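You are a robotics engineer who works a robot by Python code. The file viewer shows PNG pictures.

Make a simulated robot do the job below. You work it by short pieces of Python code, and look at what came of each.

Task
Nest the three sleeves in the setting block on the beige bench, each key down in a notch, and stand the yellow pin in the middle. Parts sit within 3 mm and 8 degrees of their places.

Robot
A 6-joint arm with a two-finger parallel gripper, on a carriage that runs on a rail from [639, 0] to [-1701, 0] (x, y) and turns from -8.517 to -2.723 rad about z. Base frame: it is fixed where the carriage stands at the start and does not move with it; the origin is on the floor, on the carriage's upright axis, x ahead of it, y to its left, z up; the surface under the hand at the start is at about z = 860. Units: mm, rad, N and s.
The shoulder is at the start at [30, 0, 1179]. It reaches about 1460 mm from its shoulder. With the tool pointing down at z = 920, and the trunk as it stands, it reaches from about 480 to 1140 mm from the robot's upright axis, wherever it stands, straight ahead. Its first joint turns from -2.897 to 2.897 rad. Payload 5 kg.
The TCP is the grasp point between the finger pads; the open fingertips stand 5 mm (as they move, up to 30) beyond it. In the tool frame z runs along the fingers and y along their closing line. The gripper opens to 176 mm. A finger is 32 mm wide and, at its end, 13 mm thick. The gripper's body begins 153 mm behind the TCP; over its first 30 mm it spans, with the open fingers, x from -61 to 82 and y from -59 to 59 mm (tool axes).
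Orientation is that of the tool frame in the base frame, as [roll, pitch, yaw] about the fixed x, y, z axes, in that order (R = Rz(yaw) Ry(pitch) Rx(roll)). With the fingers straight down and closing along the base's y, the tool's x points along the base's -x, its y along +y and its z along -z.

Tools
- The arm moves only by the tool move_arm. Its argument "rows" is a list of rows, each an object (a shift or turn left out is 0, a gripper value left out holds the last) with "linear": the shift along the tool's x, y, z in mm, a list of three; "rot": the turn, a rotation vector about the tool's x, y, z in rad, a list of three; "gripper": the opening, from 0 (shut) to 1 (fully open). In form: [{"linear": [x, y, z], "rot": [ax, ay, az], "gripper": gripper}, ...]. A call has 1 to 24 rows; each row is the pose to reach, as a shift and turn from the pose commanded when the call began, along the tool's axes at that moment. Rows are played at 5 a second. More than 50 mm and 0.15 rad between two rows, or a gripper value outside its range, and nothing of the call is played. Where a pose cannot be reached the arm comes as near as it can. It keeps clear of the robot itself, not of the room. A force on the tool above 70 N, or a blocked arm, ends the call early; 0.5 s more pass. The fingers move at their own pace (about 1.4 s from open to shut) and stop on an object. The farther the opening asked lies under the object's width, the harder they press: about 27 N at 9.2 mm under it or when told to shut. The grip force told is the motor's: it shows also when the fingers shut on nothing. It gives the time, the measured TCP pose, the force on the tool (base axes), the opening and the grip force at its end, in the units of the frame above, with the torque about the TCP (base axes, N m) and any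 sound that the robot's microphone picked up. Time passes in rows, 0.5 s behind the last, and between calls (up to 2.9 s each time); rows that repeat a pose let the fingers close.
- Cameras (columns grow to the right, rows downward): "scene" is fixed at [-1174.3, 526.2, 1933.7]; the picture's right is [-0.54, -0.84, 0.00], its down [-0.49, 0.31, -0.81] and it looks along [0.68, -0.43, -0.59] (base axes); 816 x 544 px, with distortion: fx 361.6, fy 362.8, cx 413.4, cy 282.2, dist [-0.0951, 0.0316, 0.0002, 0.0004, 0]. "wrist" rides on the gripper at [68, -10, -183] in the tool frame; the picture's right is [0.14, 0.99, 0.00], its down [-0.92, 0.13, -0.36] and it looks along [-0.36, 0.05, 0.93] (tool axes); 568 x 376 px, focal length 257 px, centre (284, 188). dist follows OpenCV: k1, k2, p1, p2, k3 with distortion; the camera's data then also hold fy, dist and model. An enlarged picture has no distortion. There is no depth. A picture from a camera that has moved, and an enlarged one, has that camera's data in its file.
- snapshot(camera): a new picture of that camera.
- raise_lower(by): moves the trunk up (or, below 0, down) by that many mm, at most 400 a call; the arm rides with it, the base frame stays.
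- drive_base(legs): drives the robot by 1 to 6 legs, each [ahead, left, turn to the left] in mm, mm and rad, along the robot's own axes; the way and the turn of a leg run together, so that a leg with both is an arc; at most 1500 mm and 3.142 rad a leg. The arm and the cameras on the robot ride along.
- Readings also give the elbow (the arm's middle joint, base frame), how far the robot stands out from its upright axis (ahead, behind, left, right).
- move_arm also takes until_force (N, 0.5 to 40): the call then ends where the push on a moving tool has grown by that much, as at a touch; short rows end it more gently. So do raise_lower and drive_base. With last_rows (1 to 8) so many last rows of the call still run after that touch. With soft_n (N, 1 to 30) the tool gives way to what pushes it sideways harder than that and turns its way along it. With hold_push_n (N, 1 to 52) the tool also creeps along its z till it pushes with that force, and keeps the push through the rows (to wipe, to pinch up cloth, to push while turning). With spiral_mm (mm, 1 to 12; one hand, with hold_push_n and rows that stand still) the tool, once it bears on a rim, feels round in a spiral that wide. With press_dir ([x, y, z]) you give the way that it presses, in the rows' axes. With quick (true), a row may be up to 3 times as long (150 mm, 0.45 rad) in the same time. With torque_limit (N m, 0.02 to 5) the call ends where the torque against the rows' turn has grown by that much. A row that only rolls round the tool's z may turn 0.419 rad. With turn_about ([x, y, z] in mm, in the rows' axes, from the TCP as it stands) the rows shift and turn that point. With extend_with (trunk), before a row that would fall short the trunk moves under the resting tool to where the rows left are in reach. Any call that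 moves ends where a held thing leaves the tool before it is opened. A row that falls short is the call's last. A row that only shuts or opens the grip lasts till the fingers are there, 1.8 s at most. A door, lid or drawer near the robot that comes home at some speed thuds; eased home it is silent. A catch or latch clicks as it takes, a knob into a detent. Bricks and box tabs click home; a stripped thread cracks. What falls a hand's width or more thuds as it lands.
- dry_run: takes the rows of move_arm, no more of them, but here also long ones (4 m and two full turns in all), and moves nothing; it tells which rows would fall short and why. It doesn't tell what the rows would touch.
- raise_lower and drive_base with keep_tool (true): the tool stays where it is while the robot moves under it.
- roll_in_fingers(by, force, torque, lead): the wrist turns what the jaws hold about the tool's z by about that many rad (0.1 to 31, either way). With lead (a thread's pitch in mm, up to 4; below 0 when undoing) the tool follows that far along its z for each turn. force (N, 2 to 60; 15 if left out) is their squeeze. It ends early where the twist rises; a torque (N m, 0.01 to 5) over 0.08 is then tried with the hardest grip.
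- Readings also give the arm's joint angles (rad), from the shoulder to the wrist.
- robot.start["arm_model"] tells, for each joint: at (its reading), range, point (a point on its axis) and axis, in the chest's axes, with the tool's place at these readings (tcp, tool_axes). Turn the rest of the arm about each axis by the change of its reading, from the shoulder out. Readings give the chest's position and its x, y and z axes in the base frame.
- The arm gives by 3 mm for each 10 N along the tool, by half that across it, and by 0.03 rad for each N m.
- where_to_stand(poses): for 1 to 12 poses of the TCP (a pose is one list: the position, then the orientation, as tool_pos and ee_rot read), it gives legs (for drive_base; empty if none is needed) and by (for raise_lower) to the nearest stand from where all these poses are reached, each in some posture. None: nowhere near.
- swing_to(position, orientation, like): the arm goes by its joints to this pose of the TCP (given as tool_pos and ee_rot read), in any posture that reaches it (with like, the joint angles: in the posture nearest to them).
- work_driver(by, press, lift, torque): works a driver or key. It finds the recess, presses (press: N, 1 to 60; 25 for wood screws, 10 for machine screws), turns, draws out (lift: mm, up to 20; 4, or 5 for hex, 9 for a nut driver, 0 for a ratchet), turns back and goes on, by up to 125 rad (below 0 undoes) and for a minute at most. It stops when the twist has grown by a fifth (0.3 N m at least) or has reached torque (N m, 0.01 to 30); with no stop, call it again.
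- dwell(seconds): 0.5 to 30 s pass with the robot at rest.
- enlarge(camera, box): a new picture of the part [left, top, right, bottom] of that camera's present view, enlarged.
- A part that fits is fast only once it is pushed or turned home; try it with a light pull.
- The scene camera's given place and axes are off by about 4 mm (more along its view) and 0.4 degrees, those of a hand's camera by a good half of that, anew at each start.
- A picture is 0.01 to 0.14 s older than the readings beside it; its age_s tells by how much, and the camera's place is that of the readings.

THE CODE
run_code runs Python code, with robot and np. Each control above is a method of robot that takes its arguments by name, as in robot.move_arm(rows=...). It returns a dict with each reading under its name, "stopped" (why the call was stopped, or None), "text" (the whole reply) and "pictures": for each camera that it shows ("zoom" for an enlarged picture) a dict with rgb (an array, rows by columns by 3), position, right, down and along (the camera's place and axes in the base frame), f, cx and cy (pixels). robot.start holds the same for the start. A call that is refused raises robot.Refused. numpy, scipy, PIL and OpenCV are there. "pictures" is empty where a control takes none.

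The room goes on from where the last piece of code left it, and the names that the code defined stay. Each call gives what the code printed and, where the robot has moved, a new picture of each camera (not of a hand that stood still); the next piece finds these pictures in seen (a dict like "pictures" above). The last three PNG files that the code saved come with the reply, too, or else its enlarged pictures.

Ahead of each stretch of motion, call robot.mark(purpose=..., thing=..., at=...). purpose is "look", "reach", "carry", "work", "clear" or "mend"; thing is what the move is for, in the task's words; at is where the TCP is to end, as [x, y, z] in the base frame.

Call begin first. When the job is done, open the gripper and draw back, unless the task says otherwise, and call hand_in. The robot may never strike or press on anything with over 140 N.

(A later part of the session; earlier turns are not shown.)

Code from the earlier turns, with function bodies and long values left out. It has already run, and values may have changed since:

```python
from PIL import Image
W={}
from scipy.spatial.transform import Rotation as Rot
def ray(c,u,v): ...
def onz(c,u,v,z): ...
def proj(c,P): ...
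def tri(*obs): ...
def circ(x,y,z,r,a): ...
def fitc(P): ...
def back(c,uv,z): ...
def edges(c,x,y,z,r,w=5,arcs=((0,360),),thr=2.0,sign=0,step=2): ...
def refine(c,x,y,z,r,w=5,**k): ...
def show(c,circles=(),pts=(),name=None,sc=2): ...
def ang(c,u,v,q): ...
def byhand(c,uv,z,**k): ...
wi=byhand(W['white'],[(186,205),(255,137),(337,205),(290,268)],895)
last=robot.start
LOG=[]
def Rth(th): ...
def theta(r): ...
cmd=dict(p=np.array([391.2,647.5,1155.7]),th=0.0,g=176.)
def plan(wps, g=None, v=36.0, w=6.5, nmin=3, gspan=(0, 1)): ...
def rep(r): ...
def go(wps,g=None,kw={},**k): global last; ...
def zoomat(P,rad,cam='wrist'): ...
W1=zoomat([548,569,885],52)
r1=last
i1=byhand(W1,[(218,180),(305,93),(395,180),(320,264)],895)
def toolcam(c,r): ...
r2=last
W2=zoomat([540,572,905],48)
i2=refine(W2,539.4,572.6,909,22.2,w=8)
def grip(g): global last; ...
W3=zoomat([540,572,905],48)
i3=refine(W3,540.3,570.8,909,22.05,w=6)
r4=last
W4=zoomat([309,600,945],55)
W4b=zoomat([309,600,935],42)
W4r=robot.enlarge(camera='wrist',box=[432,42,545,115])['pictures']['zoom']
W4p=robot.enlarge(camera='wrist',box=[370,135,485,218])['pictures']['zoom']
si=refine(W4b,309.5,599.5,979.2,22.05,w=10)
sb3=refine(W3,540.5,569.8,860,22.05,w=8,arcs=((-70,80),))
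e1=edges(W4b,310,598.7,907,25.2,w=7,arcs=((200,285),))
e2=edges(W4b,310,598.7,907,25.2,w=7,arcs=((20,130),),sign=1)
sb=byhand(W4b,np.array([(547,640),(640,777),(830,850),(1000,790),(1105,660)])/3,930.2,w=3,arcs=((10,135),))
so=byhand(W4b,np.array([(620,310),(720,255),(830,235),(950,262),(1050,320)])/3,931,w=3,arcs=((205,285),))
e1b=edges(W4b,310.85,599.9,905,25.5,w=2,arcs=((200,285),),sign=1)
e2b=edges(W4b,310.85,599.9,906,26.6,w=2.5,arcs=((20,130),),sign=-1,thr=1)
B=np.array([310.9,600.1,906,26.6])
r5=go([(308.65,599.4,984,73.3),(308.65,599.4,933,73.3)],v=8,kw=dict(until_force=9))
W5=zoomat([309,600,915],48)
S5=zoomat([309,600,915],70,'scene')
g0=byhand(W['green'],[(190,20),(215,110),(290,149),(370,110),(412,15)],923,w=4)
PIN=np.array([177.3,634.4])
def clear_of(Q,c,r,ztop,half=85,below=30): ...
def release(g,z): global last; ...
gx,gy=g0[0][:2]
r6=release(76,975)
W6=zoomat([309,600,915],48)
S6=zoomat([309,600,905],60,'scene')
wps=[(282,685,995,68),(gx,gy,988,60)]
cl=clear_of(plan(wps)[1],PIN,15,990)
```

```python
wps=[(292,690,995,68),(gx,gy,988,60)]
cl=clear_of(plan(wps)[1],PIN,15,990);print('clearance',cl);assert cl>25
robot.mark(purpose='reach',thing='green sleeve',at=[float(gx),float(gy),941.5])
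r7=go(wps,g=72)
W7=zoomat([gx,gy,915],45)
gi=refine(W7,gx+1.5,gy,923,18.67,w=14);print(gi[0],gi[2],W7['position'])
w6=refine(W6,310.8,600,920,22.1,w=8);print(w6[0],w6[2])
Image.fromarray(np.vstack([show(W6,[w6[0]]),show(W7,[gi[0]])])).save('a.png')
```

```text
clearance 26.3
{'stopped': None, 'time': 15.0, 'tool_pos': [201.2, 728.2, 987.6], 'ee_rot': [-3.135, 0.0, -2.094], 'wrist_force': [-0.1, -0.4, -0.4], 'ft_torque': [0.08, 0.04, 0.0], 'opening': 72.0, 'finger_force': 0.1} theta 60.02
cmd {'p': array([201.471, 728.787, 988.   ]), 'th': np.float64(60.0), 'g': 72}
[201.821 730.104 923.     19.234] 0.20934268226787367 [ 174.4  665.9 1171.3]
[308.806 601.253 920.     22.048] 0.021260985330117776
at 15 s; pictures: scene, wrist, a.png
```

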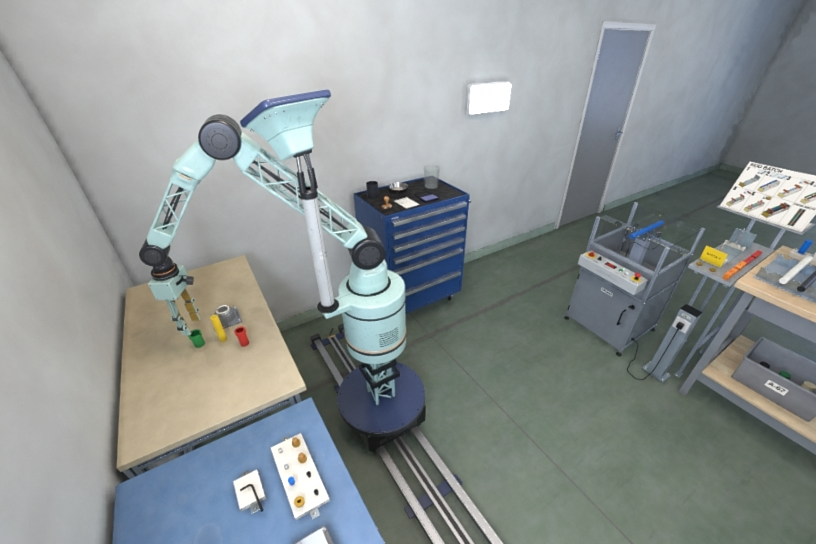

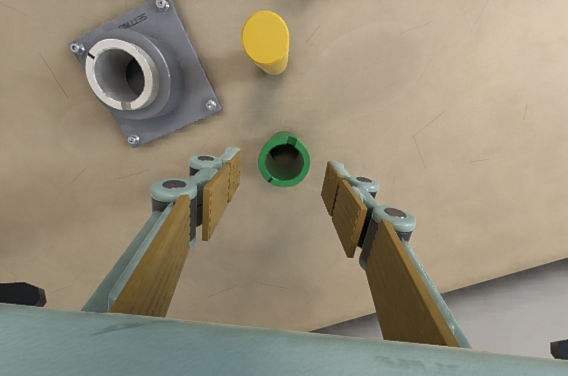

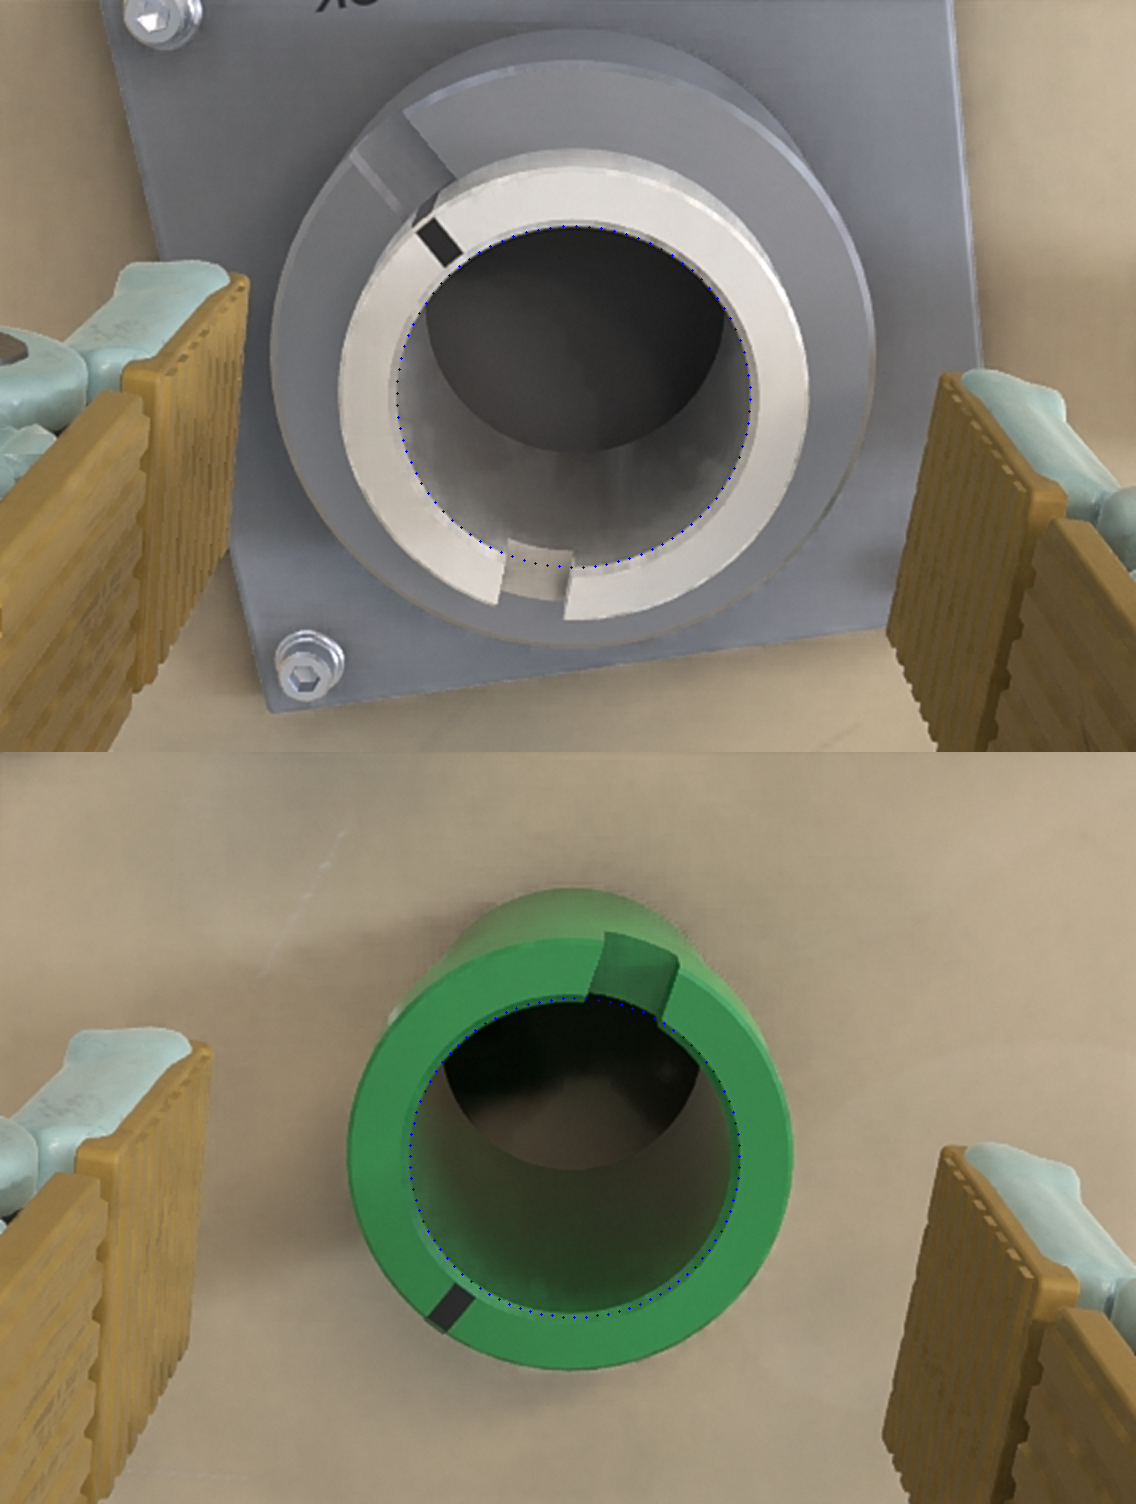

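```python
views=[(robot.start['pictures']['wrist'],robot.start),(W1,r1),(W2,r2),(W4,r4),(W5,r5),(W6,r6),(W7,r7)]
T=[toolcam(c,r) for c,r in views]
for t in T: print(t['position'],t['right'].round(4).tolist(),t['along'].round(4).tolist())
Mp=np.mean([t['position'] for t in T],0)
MR=Rot.from_matrix([np.c_[t['right'],t['down'],t['along']] for t in T]).mean().as_matrix()
def fix(c,p=None,th=None):
    p=cmd['p'] if p is None else np.array(p,float);th=cmd['th'] if th is None else th
    R=Rth(th);d=dict(c);d['position']=p+R.apply(Mp)
    for i,k in enumerate(('right','down','along')): d[k]=R.apply(MR[:,i])
    return d
print(Mp)
print('white start',fitc(back(fix(W['white'],(391.2,647.5,1155.7),0),wi[1],909.5))[0])
print('white 1',fitc(back(fix(W1,(548,569,975),0),i1[1],909.5))[0])
print('white 2',fitc(back(fix(W2,(541,571.6,927.5),0),i2[1],909.5))[0])
print('white held',fitc(back(fix(W3,(541,571.6,927.5),0),i3[1],909.5))[0],fitc(back(fix(W3,(541,571.6,927.5),0),sb3[1],860.5))[0])
print('white set',fitc(back(fix(W6,(308.65,599.4,975),73.3),w6[1],920))[0])
c=fix(W7)
go7=byhand(c,(np.array([(348,1150),(570,1369),(793,1150),(760,1045),(390,1025)])-[0,752])/2,924,w=3,arcs=((-50,170),));print(go7[0],go7[2])
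gi7=byhand(c,(np.array([(411,1155),(570,1312),(731,1155),(560,1002),(450,1057)])-[0,752])/2,923.5,w=2.5,sign=1);print(gi7[0],gi7[2])
gb7=byhand(c,(np.array([(447,1080),(490,1143),(570,1170),(650,1145),(695,1085)])-[0,752])/2,860.5,w=3,arcs=((-10,130),));print(gb7[0],gb7[2])
q=gi7[0]+[0,0,1,0]
print('key',ang(c,451/2,(1307-752)/2,q),'notch',[ang(c,u/2,(v-752)/2,q) for u,v in [(603,940),(679,965),(585,1000),(659,1023)]])
c=fix(W6,(308.65,599.4,975),73.3);q=np.r_[fitc(back(c,w6[1],920))[0][:2],921,22]
print('white notch',[ang(c,u/2,v/2,q) for u,v in [(497,604),(564,619),(505,562),(571,573)]],'key',ang(c,439/2,242/2,q))
```

```text
[  69.095   -8.85  -183.195] [0.1381, 0.9904, -0.0022] [-0.3593, 0.0522, 0.9319]
[  69.802   -8.468 -182.679] [0.1425, 0.9898, -0.0002] [-0.3581, 0.0518, 0.9322]
[  69.358   -9.297 -183.22 ] [0.1395, 0.9903, 0.0021] [-0.3609, 0.049, 0.9313]
[  68.102  -10.827 -183.773] [0.1378, 0.9905, -0.0014] [-0.3601, 0.0514, 0.9316]
[  67.456   -8.531 -183.095] [0.139, 0.9903, 0.0004] [-0.3598, 0.0502, 0.9318]
[  66.959   -7.238 -183.33 ] [0.1364, 0.9907, 0.0008] [-0.3595, 0.0487, 0.9319]
[  67.357   -9.125 -183.644] [0.1374, 0.9905, 0.0014] [-0.3604, 0.0486, 0.9316]
[  68.304   -8.905 -183.277]
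white start [540.992 570.98   22.175]
white 1 [541.282 571.231  22.258]
white 2 [541.246 571.992  22.131]
white held [541.422 571.051  22.134] [541.788 570.895  22.156]
white set [309.916 599.814  22.096]
[201.105 729.812 924.     25.946] 0.018654308256904173
[201.095 729.839 923.5    18.711] 0.014364026567074362
[200.944 730.208 860.5    18.655] 0.020159695705071812
key (29.6, 22.6) notch [(-120.4, 26.1), (-140.2, 26.1), (-117.4, 19.1), (-143.8, 19.3)]
white notch [(61.1, 28.7), (78.9, 29.1), (58.8, 22.9), (80.6, 22.7)] key (-60.3, 25.9)
at 15 s; pictures: none, as the robot has not moved
```

```python
robot.mark(purpose='reach',thing='green sleeve',at=[200.6,730.1,941.5])
go([(200.6,730.1,941.5,60)],g=68,v=20)
r8=grip(38)
W8=fix(zoomat([201,730,915],45));S8=zoomat([201,730,915],60,'scene')
o8=refine(W8,201.1,729.8,924,25.95,w=6,arcs=((0,130),));i8=refine(W8,201.1,729.8,923.5,18.7,w=4,sign=1);b8=refine(W8,201.1,729.9,860.5,18.7,w=4,arcs=((0,120),))
print(o8[0],i8[0],b8[0])
show(W8,[i8[0],b8[0]],name='a.png');Image.fromarray(S8['rgb']).save('b.png')
wps=[(204,731,985,62),(272,700,1026,78),(309.2,599.6,1025,100.3)]
print(clear_of(plan(wps)[1],PIN,15,990,half=75));print(plan(wps)[1])
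```

```text
{'stopped': None, 'time': 16.4, 'tool_pos': [200.4, 730.9, 939.3], 'ee_rot': [3.138, 0.0, -2.095], 'wrist_force': [0.5, 0.2, 0.5], 'ft_torque': [0.0, -0.03, -0.04], 'opening': 68.0, 'finger_force': 0.1} theta 59.97
cmd {'p': array([200.6, 730.1, 941.5]), 'th': np.float64(60.0), 'g': 68}
{'stopped': None, 'time': 17.1, 'tool_pos': [200.4, 731.1, 939.3], 'ee_rot': [3.138, 0.002, -2.095], 'wrist_force': [-0.1, -0.3, -0.1], 'ft_torque': [0.01, -0.01, -0.02], 'opening': 51.1, 'finger_force': 26.9} theta 59.97
[200.658 729.188 924.     26.027] [200.635 729.264 923.5    18.782] [201.051 729.247 860.5    18.692]
28.6
[[ 200.855  730.611  953.859   60.173]
 [ 202.59   730.983  975.883   61.222]
 [ 213.043  728.581  998.423   64.313]
 [ 242.6    717.42  1016.764   70.452]
 [ 269.794  702.112 1025.845   77.187]
 [ 283.974  684.42  1025.989   82.983]
 [ 296.245  660.924 1025.888   88.755]
 [ 305.208  632.374 1025.593   94.528]
 [ 308.524  610.943 1025.237   98.376]
 [ 309.2    599.6   1025.     100.3  ]]
at 17 s; pictures: scene, wrist, a.png, b.png
```

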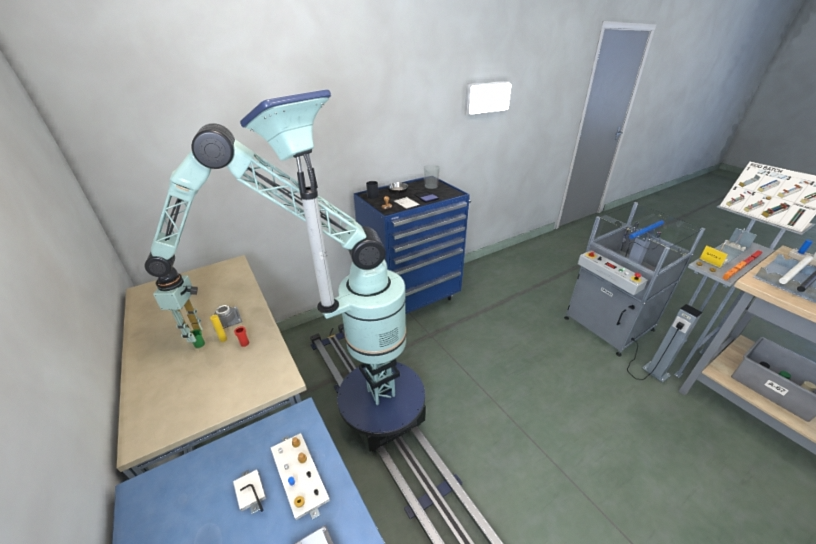

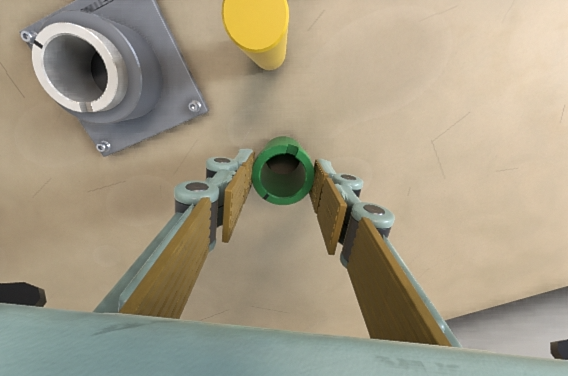

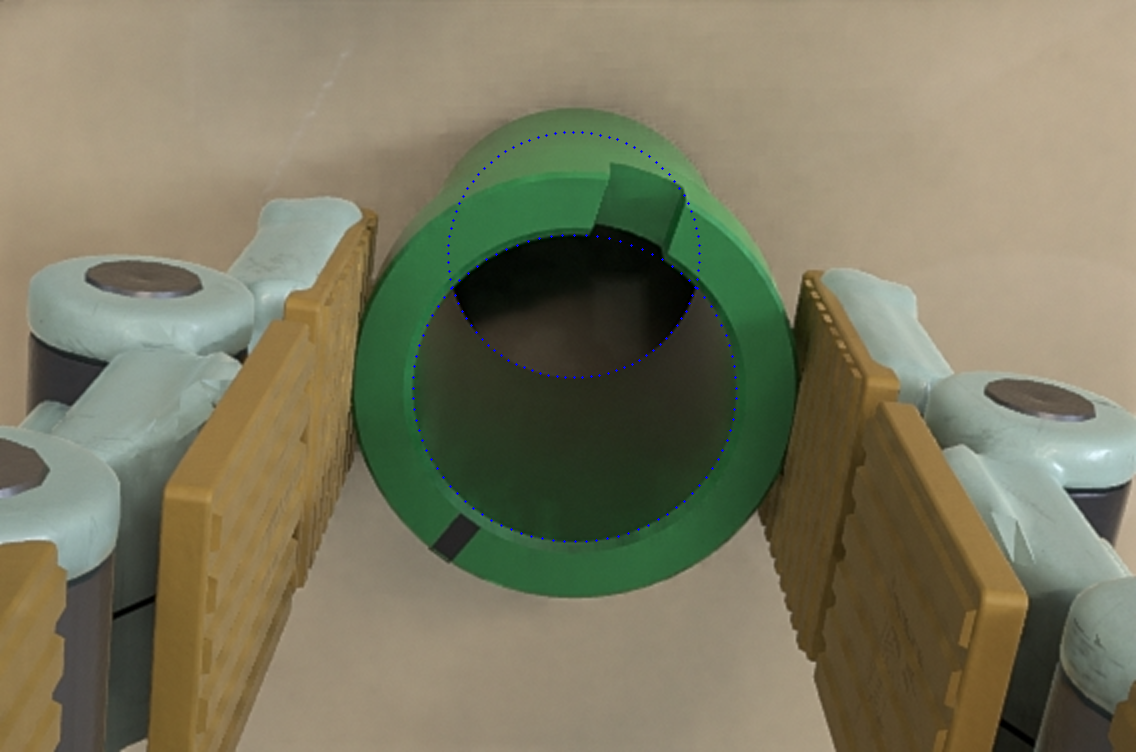

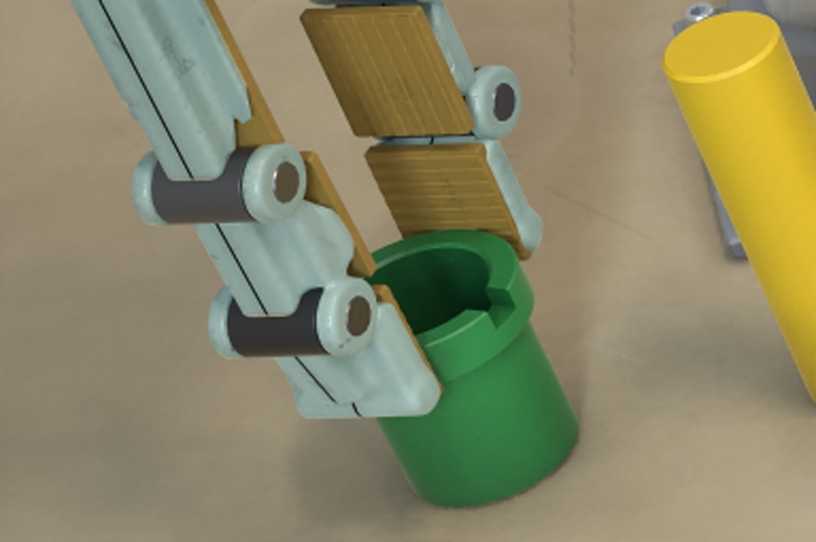

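```python
robot.mark(purpose='carry',thing='green sleeve',at=[309.1,600.3,952])
r9=go([(204,731,985,62),(272,700,1026,78),(309.1,600.3,1025,100.3)])
W9=fix(zoomat([309,600,965],42));S9=zoomat([309,600,945],70,'scene')
dz=1025-941.5
i9=refine(W9,309.7,599.7,924+dz,18.7,w=4,sign=1);b9=refine(W9,309.7,599.7,861+dz,18.7,w=5,arcs=((40,160),))
print(i9[0],b9[0])
show(W9,[i9[0],b9[0],(309.7,599.7,920,22.1)],name='a.png',sc=3);Image.fromarray(S9['rgb']).save('b.png')
```

```text
{'stopped': None, 'time': 19.6, 'tool_pos': [309.8, 600.4, 1023.4], 'ee_rot': [3.137, 0.002, -1.388], 'wrist_force': [-0.5, -0.6, -0.2], 'ft_torque': [-0.05, 0.02, 0.01], 'opening': 51.1, 'finger_force': 27.2} theta 100.47
cmd {'p': array([ 309.1,  600.3, 1025. ]), 'th': np.float64(100.29999999999998), 'g': 38}
[ 309.712  599.536 1007.5     18.745] [310.01  599.666 944.5    18.862]
at 20 s; pictures: scene, wrist, a.png, b.png
```

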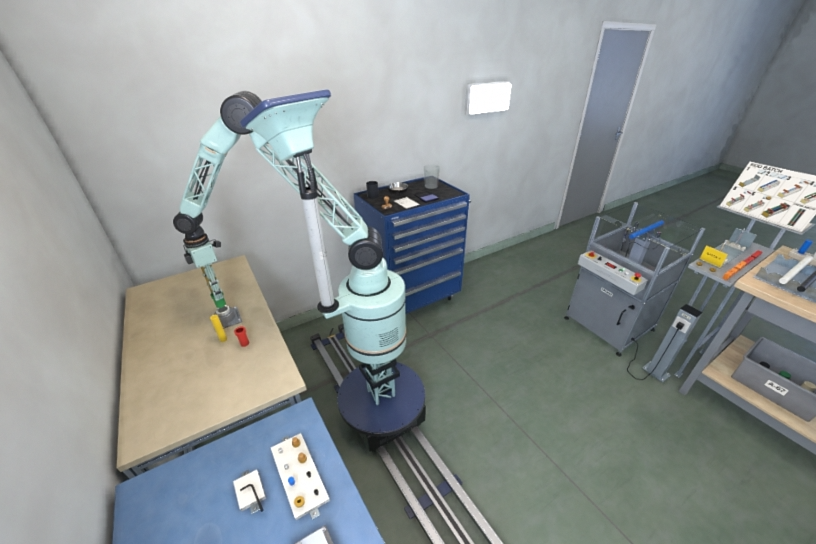

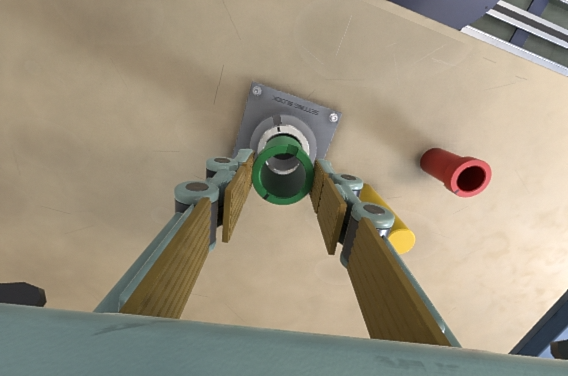

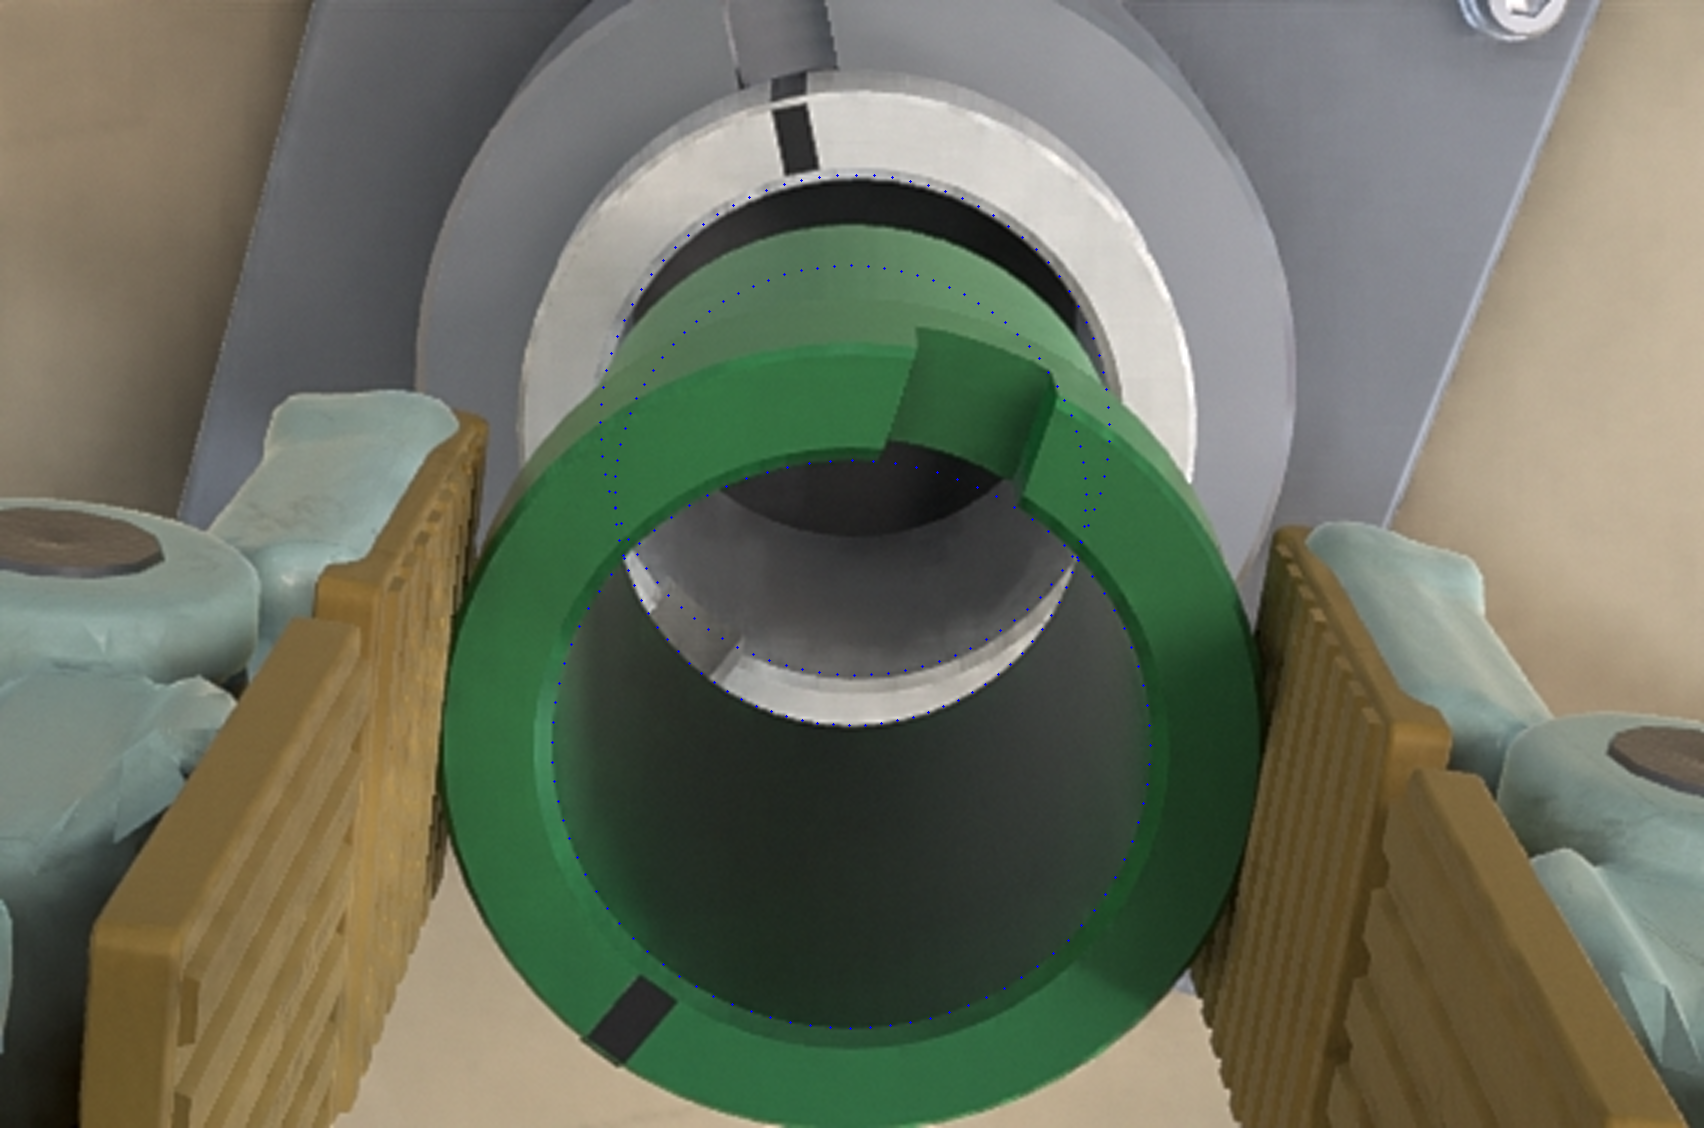

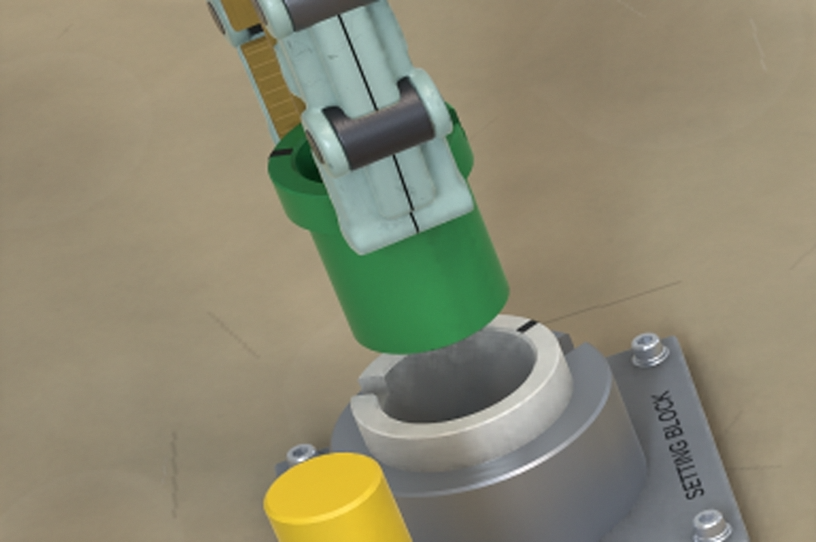

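```python
t9=refine(W9,309.7,599.9,920,22.1,w=3,arcs=((90,140),(225,335)),sign=1)
k9=ang(W9,632/3,1020/3,i9[0]+[0,0,1,0])[0];wk=ang(W9,796/3,139/3,t9[0]+[0,0,1,0])[0]
d=t9[0][:2]-(0.7*b9[0][:2]+0.3*i9[0][:2]);dth=wk+130.2-k9
print(t9[0],t9[2],k9,wk,d,dth);assert np.linalg.norm(d)<1.5 and abs(dth)<3
x,y=cmd['p'][:2]+d;th=cmd['th']+dth
robot.mark(purpose='carry',thing='green sleeve',at=[float(x),float(y),952])
r10=go([(x,y,1012,th),(x,y,948,th)],v=8,kw=dict(until_force=9))
if r10['stopped']: cmd['p']=np.array([x,y,r10['tool_pos'][2]+.5]);cmd['th']=th
W10=fix(zoomat([309,600,930],48));S10=zoomat([309,600,920],60,'scene')
show(W10,name='a.png');Image.fromarray(S10['rgb']).save('b.png')
```

```text
[309.445 599.981 920.     22.128] 0.012387021985334812 70.1 -60.7 [-0.476  0.354] -0.6000000000000085
time: 23.6
tool_pos: [308.2, 600.8, 950.4]
ee_rot: [3.139, 0.0, -1.4]
wrist_force: [0.6, -0.4, 1.2]
ft_torque: [0.03, 0.01, 0.01]
opening: 51.1
finger_force: 26.7
joint angles: [-1.136, 0.616, 0.0, 2.063, 0.007, 0.464, -0.613]
elbow: [202.6, 374.3, 1682.2]
joints allow a turn about the tool's z of: [3.491, -2.269]
trunk travel left (down, up): [-146.0, 204.0]
robot x, y, heading: [1.9, -2.8, -0.002]
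stands out: [869.0, 1931.0, 670.0, 247.0]
chest position: [0.3, -0.5, 1178.5]
chest axes: [[1.0, 0.0, 0.0], [0.0, 1.0, 0.0], [0.0, 0.0, 1.0]]
stopped in row 12: the force on the tool changed by as much as was asked; the commanded pose now lies on the row's line, as far along as the tool got
{'stopped': "stopped in row 12: the force on the tool changed by as much as was asked; the commanded pose now lies on the row's line, as far along as the tool got", 'time': 23.6, 'tool_pos': [308.2, 600.8, 950.4], 'ee_rot': [3.139, 0.0, -1.4], 'wrist_force': [0.6, -0.4, 1.2], 'ft_torque': [0.03, 0.01, 0.01], 'opening': 51.1, 'finger_force': 26.7} theta 99.79
cmd {'p': array([308.2, 600.8, 950.4]), 'th': np.float64(99.78590868168476), 'g': 38}
at 24 s; pictures: scene, wrist, a.png, b.png
```

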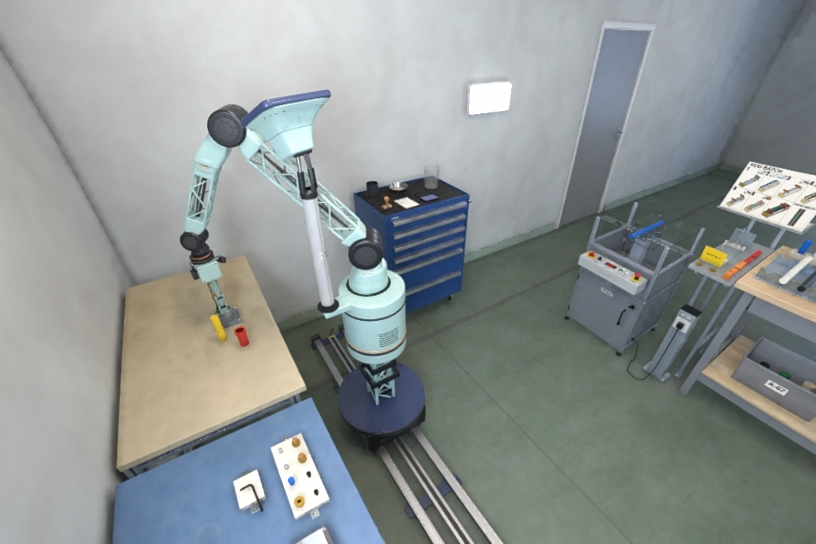

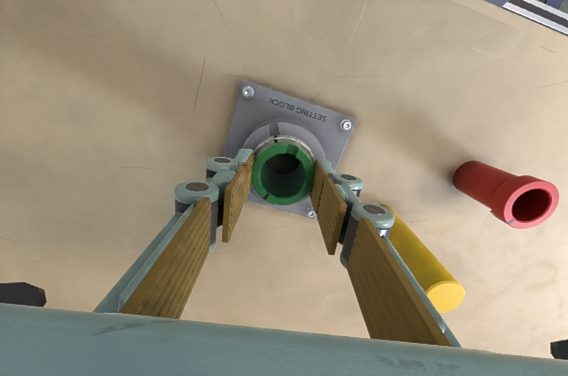

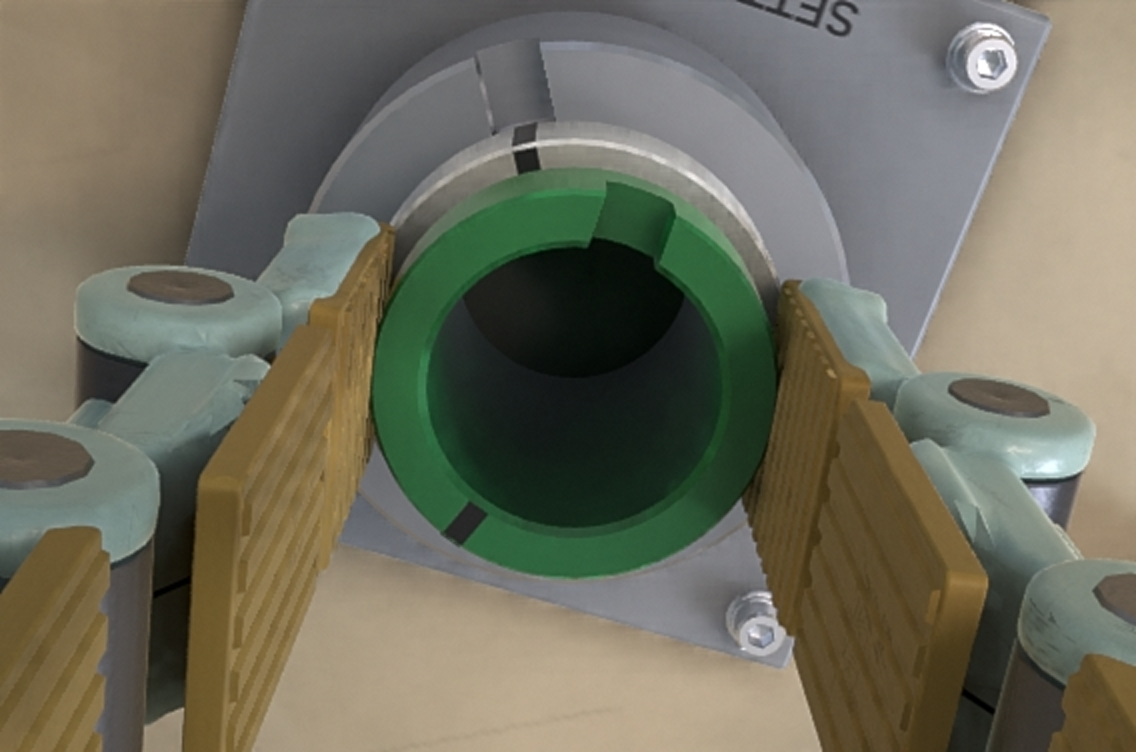

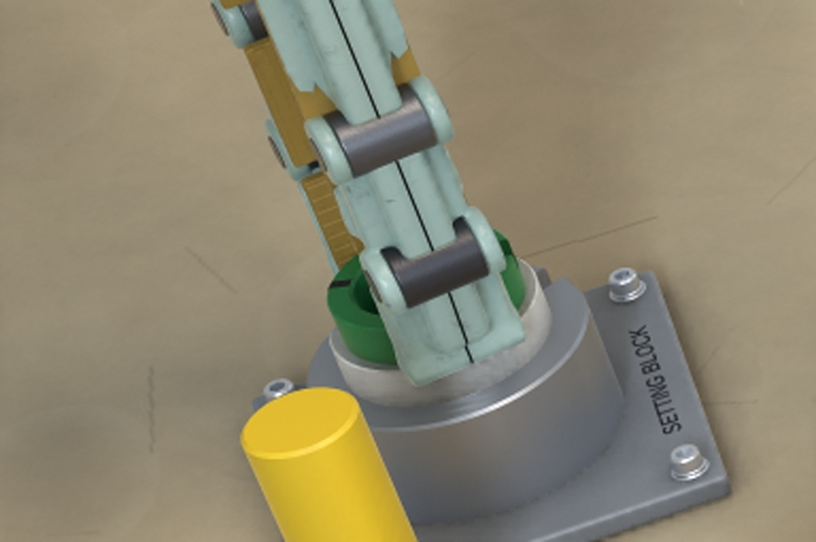

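```python
cmd['p'][2]=951.8
robot.mark(purpose='clear',thing='green sleeve',at=[float(x),float(y),988])
r11=release(68,988);assert not r11['stopped']
W11=fix(zoomat([309,600,930],45));S11=zoomat([309,600,915],60,'scene')
wps=[(255,552,1005,95),(104,560,1002,85)]
cl=clear_of(plan(wps)[1],PIN,15,990,half=80);print('clearance',cl);assert cl>25
robot.mark(purpose='reach',thing='red sleeve',at=[104,560,955.5])
r12=go(wps,g=64)
W12=fix(zoomat([104,560,930],42))
t11=refine(W11,309.5,600,934,18.7,w=5,sign=1);print(t11[0],t11[2])
i12=refine(W12,104,560,937.5,15.2,w=12,sign=1);print(i12[0],i12[2])
Image.fromarray(np.vstack([show(W11,[t11[0]]),show(W12,[i12[0]])])).save('a.png');Image.fromarray(S11['rgb']).save('b.png')
```

```text
{'stopped': None, 'time': 25.4, 'tool_pos': [308.7, 600.7, 988.6], 'ee_rot': [3.14, 0.002, -1.4], 'wrist_force': [0.3, 0.0, -0.1], 'ft_torque': [0.03, -0.02, 0.0], 'opening': 67.7, 'finger_force': 0.1} theta 99.79
clearance 37.7
{'stopped': None, 'time': 26.6, 'tool_pos': [272.5, 559.6, 999.7], 'ee_rot': [3.141, 0.002, -1.457], 'wrist_force': [-0.2, -0.5, -0.7], 'ft_torque': [-0.04, 0.02, -0.03], 'opening': 63.5, 'finger_force': 0.0} theta 96.52
cmd {'p': array([ 104.,  560., 1002.]), 'th': np.float64(84.99999999999999), 'g': 64}
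[309.069 598.691 934.     18.584] 0.021085274108028074
Traceback (most recent call last):
  File "code20", line 12, in <module>
    i12=refine(W12,104,560,937.5,15.2,w=12,sign=1);print(i12[0],i12[2])
  File "code4", line 29, in refine
    e=edges(c,x,y,z,r,w=ww,**k);(x,y,r),m=fitc(back(c,e,z))
                                          ~~~~^^^^^^^^^^^^^
  File "code4", line 6, in fitc
    A=np.c_[2*P[:,0],2*P[:,1],np.ones(len(P))];s=np.linalg.lstsq(A,(P[:,:2]**2).sum(1),rcond=None)[0]
              ~^^^^^
IndexError: too many indices for array: array is 1-dimensional, but 2 were indexed
at 27 s; pictures: scene, wrist, 078_zoom.png, 080_zoom.png, 083_zoom.png
```

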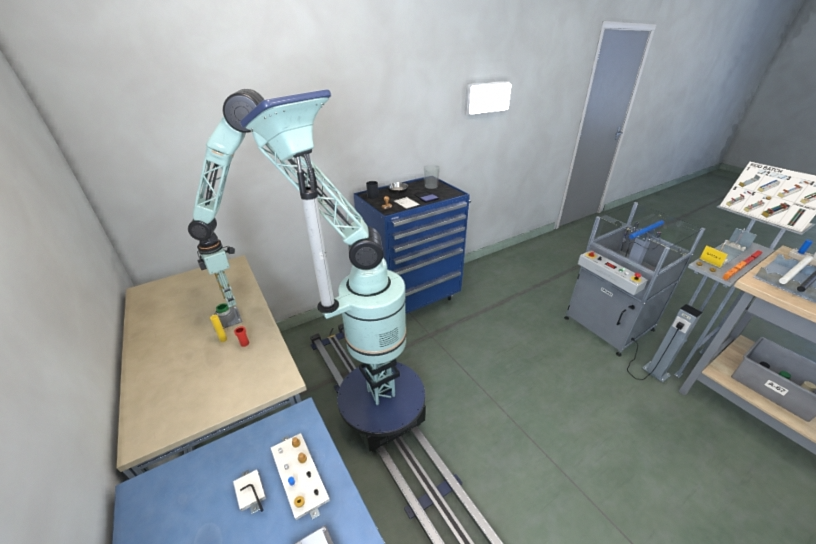

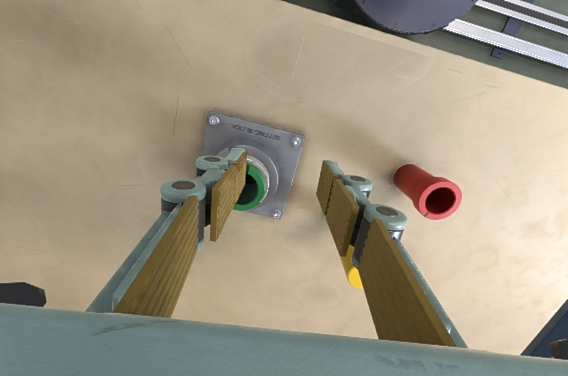

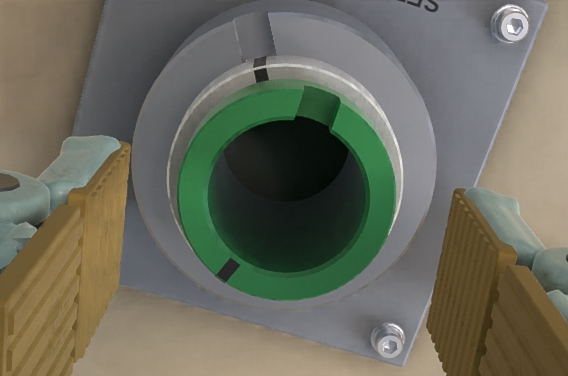

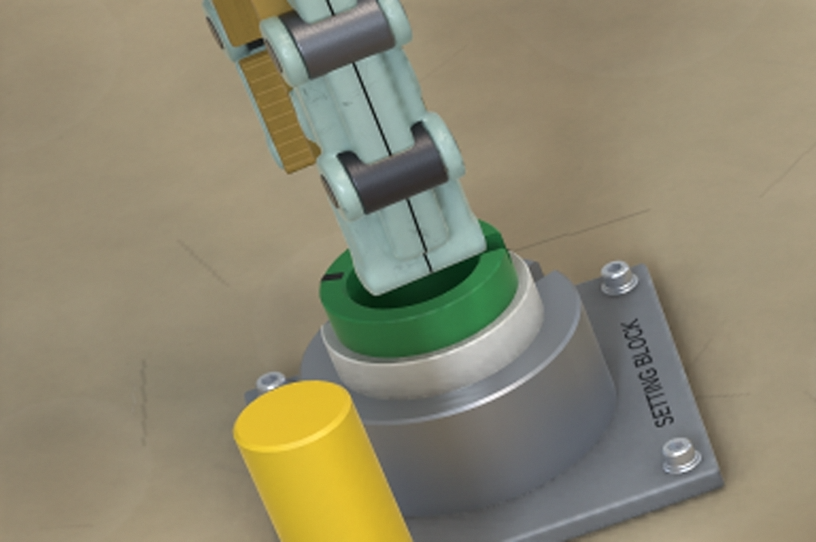

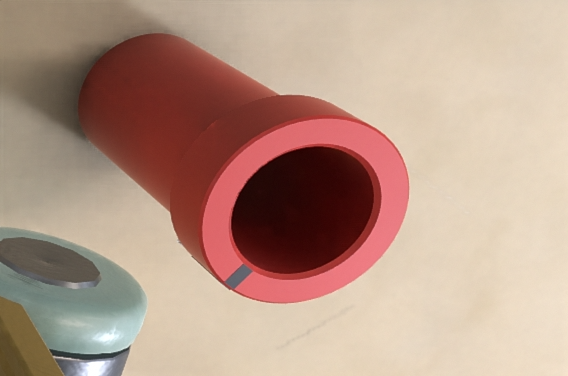

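```python
print(r12['text'])
def pose(x,y,z,th): return [x,y,z]+Rth(th).as_euler('xyz').tolist()
cmd['p']=np.array(r12['tool_pos']);cmd['th']=theta(r12)
print(robot.dry_run(rows=plan([(104,560,1002,85),(104,560,955,85)])[0])['text'])
print(robot.where_to_stand(poses=[pose(104,560,1002,85),pose(104,560,955,85),pose(104,560,1055,85),pose(309,600,1055,-73),pose(309,600,960,-73),pose(177,634,990,-73),pose(177,634,1110,-73),pose(309,600,1110,-73)]))
```

```text
time: 26.6
tool_pos: [272.5, 559.6, 999.7]
ee_rot: [3.141, 0.002, -1.457]
wrist_force: [-0.2, -0.5, -0.7]
ft_torque: [-0.04, 0.02, -0.03]
opening: 63.5
finger_force: 0.0
joint angles: [-1.162, 0.497, 0.0, 2.157, 0.002, 0.485, -0.522]
elbow: [168.3, 321.2, 1729.0]
out of reach, approached as far as the arm can: row 3 (row 3: the arm would meet the robot's body; short by 12.0 mm and 0.017 rad)
joints allow a turn about the tool's z of: [3.491, -2.443]
trunk travel left (down, up): [-146.0, 204.0]
robot x, y, heading: [1.9, -2.8, -0.002]
stands out: [869.0, 1931.0, 629.0, 247.0]
chest position: [0.4, -0.4, 1178.5]
chest axes: [[1.0, 0.0, -0.0001], [0.0, 1.0, -0.0001], [0.0001, 0.0001, 1.0]]
would fall short: row 1, 2, 3, 4, 5, 6, 7, 8 (row 1: the arm would meet the robot's body; short by 21.0 mm and 0.017 rad; the last pose is in reach with the trunk moved by 100.0 mm; with extend_with the robot looks for a place from which the rows are in reach)
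{'stopped': None, 'text': 'legs: []\nby: 200.0', 'legs': [], 'by': 200.0, 'pictures': {}}
at 27 s; pictures: scene, wrist
```

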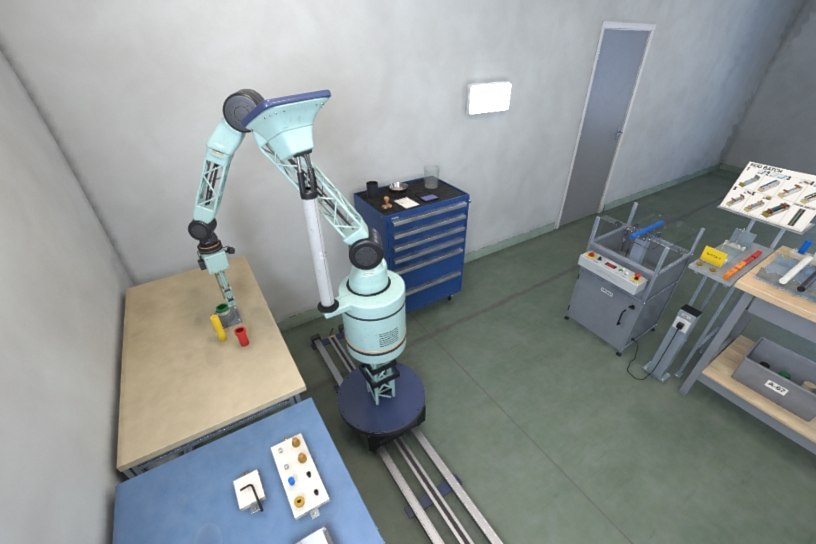

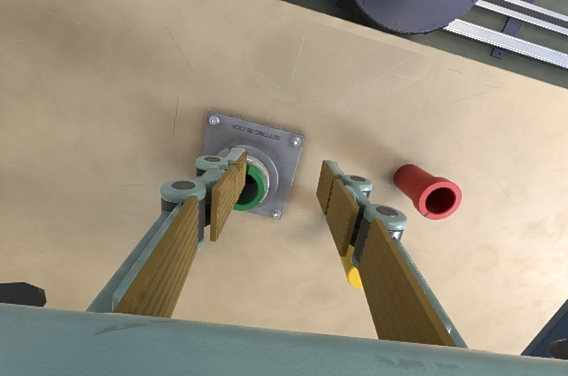

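```python
def row_to(x,y,z,th):
    return dict(linear=Rth(cmd['th']).inv().apply(np.array([x,y,z])-cmd['p']).tolist(),rot=[0,0,float(-np.radians(th-cmd['th']))])
seq=[(200,555,1004,90),(104,560,1002,85),(104,560,955,85),(104,560,1010,85),(150,555,1055,40),(230,560,1055,-20),(309,600,1055,-73),(309,600,960,-73),(309,600,1040,-73),(177,634,1050,-73),(177,634,990,-73),(177,634,1110,-73),(309,600,1110,-73),(309,600,1000,-73)]
for dx,dz in [(0,0),(0,50),(0,100),(0,150),(0,200),(0,-100),(-100,0),(-170,0),(-250,0),(-330,0)]:
    rows=[row_to(cmd['p'][0]-dx,cmd['p'][1],cmd['p'][2]-dz,cmd['th'])]+[row_to(a-dx,b,c_-dz,t) for a,b,c_,t in seq]
    print(dx,dz,robot.dry_run(rows=rows)['text'][:200])
```

```text
0 0 would fall short: row 2, 3, 4, 5, 6, 7, 8, 11, 12, 13, 14, 15 (row 2: the arm would meet the robot's body; short by 73.0 mm and 0.105 rad; another posture of the arm reaches the last pose; with extend
0 50 would fall short: row 2, 3, 4, 5, 6, 7, 8, 11, 12, 13, 14 (row 2: the arm would meet the robot's body; short by 30.0 mm and 0.052 rad; another posture of the arm reaches the last pose; with extend_wit
0 100 would fall short: row 3, 5, 6, 7, 8, 11, 13, 14, 15 (row 3: the arm would meet the robot's body; short by 41.0 mm and 0.035 rad; another posture of the arm reaches the last pose; with extend_with the 
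0 150 would fall short: row 6, 7, 13, 14 (row 6: the arm would meet the robot's body; short by 9.0 mm and 0.105 rad; another posture of the arm reaches the last pose; with extend_with the robot looks for a 
0 200 every row is in reach
0 -100 would fall short: row 1, 2, 3, 4, 5, 6, 7, 8, 9, 10, 11, 12, 13, 14, 15 (row 1: the arm would meet the robot's body; short by 100.0 mm and 0.0 rad; the last pose is in reach with the trunk moved by 50
-100 0 would fall short: row 3, 4, 5, 6, 7, 11, 13, 14 (row 3: the arm would meet the robot's body; short by 69.0 mm and 0.052 rad; another posture of the arm reaches the last pose; with extend_with the robo
-170 0 would fall short: row 5, 6 (row 5: the arm would meet the robot's body; short by 8.0 mm and 0.0 rad; another posture of the arm reaches the last pose; with extend_with the robot looks for a place from
-250 0 every row is in reach
-330 0 every row is in reach
at 27 s; pictures: scene, wrist
```

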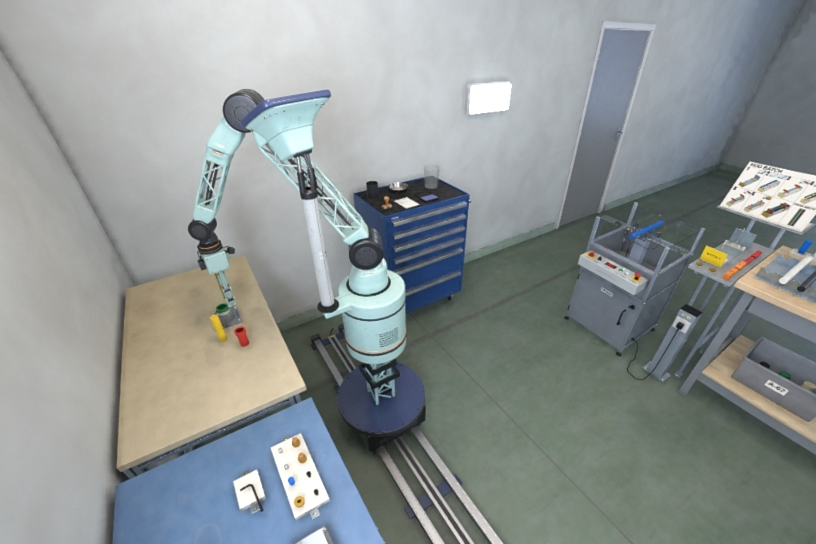

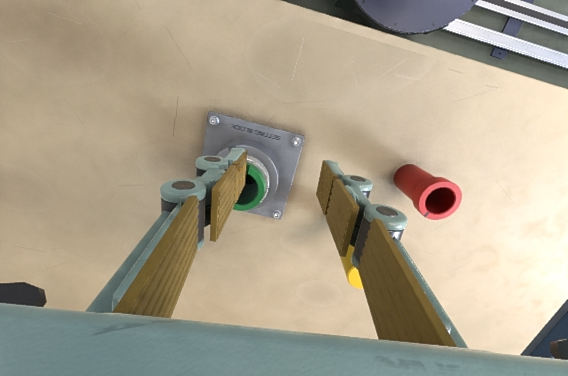

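```python
_go=go
def go(wps,g=None,kw={},**k):
    t=robot.dry_run(rows=plan(wps,g,**k)[0])['text'];assert t.startswith('every row'),t
    r=_go(wps,g,kw,**k);assert 'out of reach' not in r['text'],r['text']
    return r
robot.mark(purpose='reach',thing='red sleeve',at=[104,560,955.5])
r=robot.raise_lower(by=200,keep_tool=True);print(r['text']);assert not r['stopped']
cmd['p']=np.array(r['tool_pos'])+[0,0,.6];cmd['th']=theta(r)
wps=[(104,560,1002,85)]
cl=clear_of(plan(wps)[1],PIN,15,990,half=80);print('clearance',cl);assert cl>25
r12=go(wps,g=64);print(r12['text'])
W12=fix(zoomat([104,560,930],42))
show(W12,[(104,560,937.5,15.2)],name='a.png');
```

```text
time: 30.2
tool_pos: [272.6, 560.0, 999.5]
ee_rot: [3.139, 0.0, -1.457]
wrist_force: [0.8, -0.2, -0.3]
ft_torque: [0.02, -0.02, -0.03]
opening: 63.5
finger_force: 0.1
joint angles: [-1.162, 0.812, 0.0, 2.194, 0.007, 0.136, -0.529]
elbow: [228.7, 459.7, 1791.4]
trunk travel left (down, up): [-346.0, 4.0]
robot x, y, heading: [1.9, -2.8, -0.002]
stands out: [869.0, 1931.0, 624.0, 247.0]
chest position: [-0.0, 0.8, 1379.1]
chest axes: [[1.0, 0.0, 0.0], [0.0, 1.0, 0.0], [0.0, 0.0, 1.0]]
clearance 35.4
{'stopped': None, 'time': 32.1, 'tool_pos': [106.1, 561.0, 1002.2], 'ee_rot': [3.141, 0.001, -1.655], 'wrist_force': [-0.8, 0.4, -0.4], 'ft_torque': [0.01, 0.02, -0.02], 'opening': 63.5, 'finger_force': 0.1} theta 85.18
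cmd {'p': array([ 104.,  560., 1002.]), 'th': np.float64(85.0), 'g': 64}
time: 32.1
tool_pos: [106.1, 561.0, 1002.2]
ee_rot: [3.141, 0.001, -1.655]
wrist_force: [-0.8, 0.4, -0.4]
ft_torque: [0.01, 0.02, -0.02]
opening: 63.5
finger_force: 0.1
joint angles: [-1.438, 0.794, 0.0, 2.293, 0.002, 0.051, -0.047]
elbow: [91.6, 491.8, 1800.1]
joints allow a turn about the tool's z of: [3.142, -3.142]
trunk travel left (down, up): [-346.0, 4.0]
robot x, y, heading: [1.9, -2.8, -0.002]
stands out: [869.0, 1931.0, 622.0, 247.0]
chest position: [0.3, 0.8, 1379.0]
chest axes: [[1.0, -0.0001, -0.0002], [0.0001, 1.0, 0.0], [0.0002, 0.0, 1.0]]
at 32 s; pictures: scene, wrist, a.png
```

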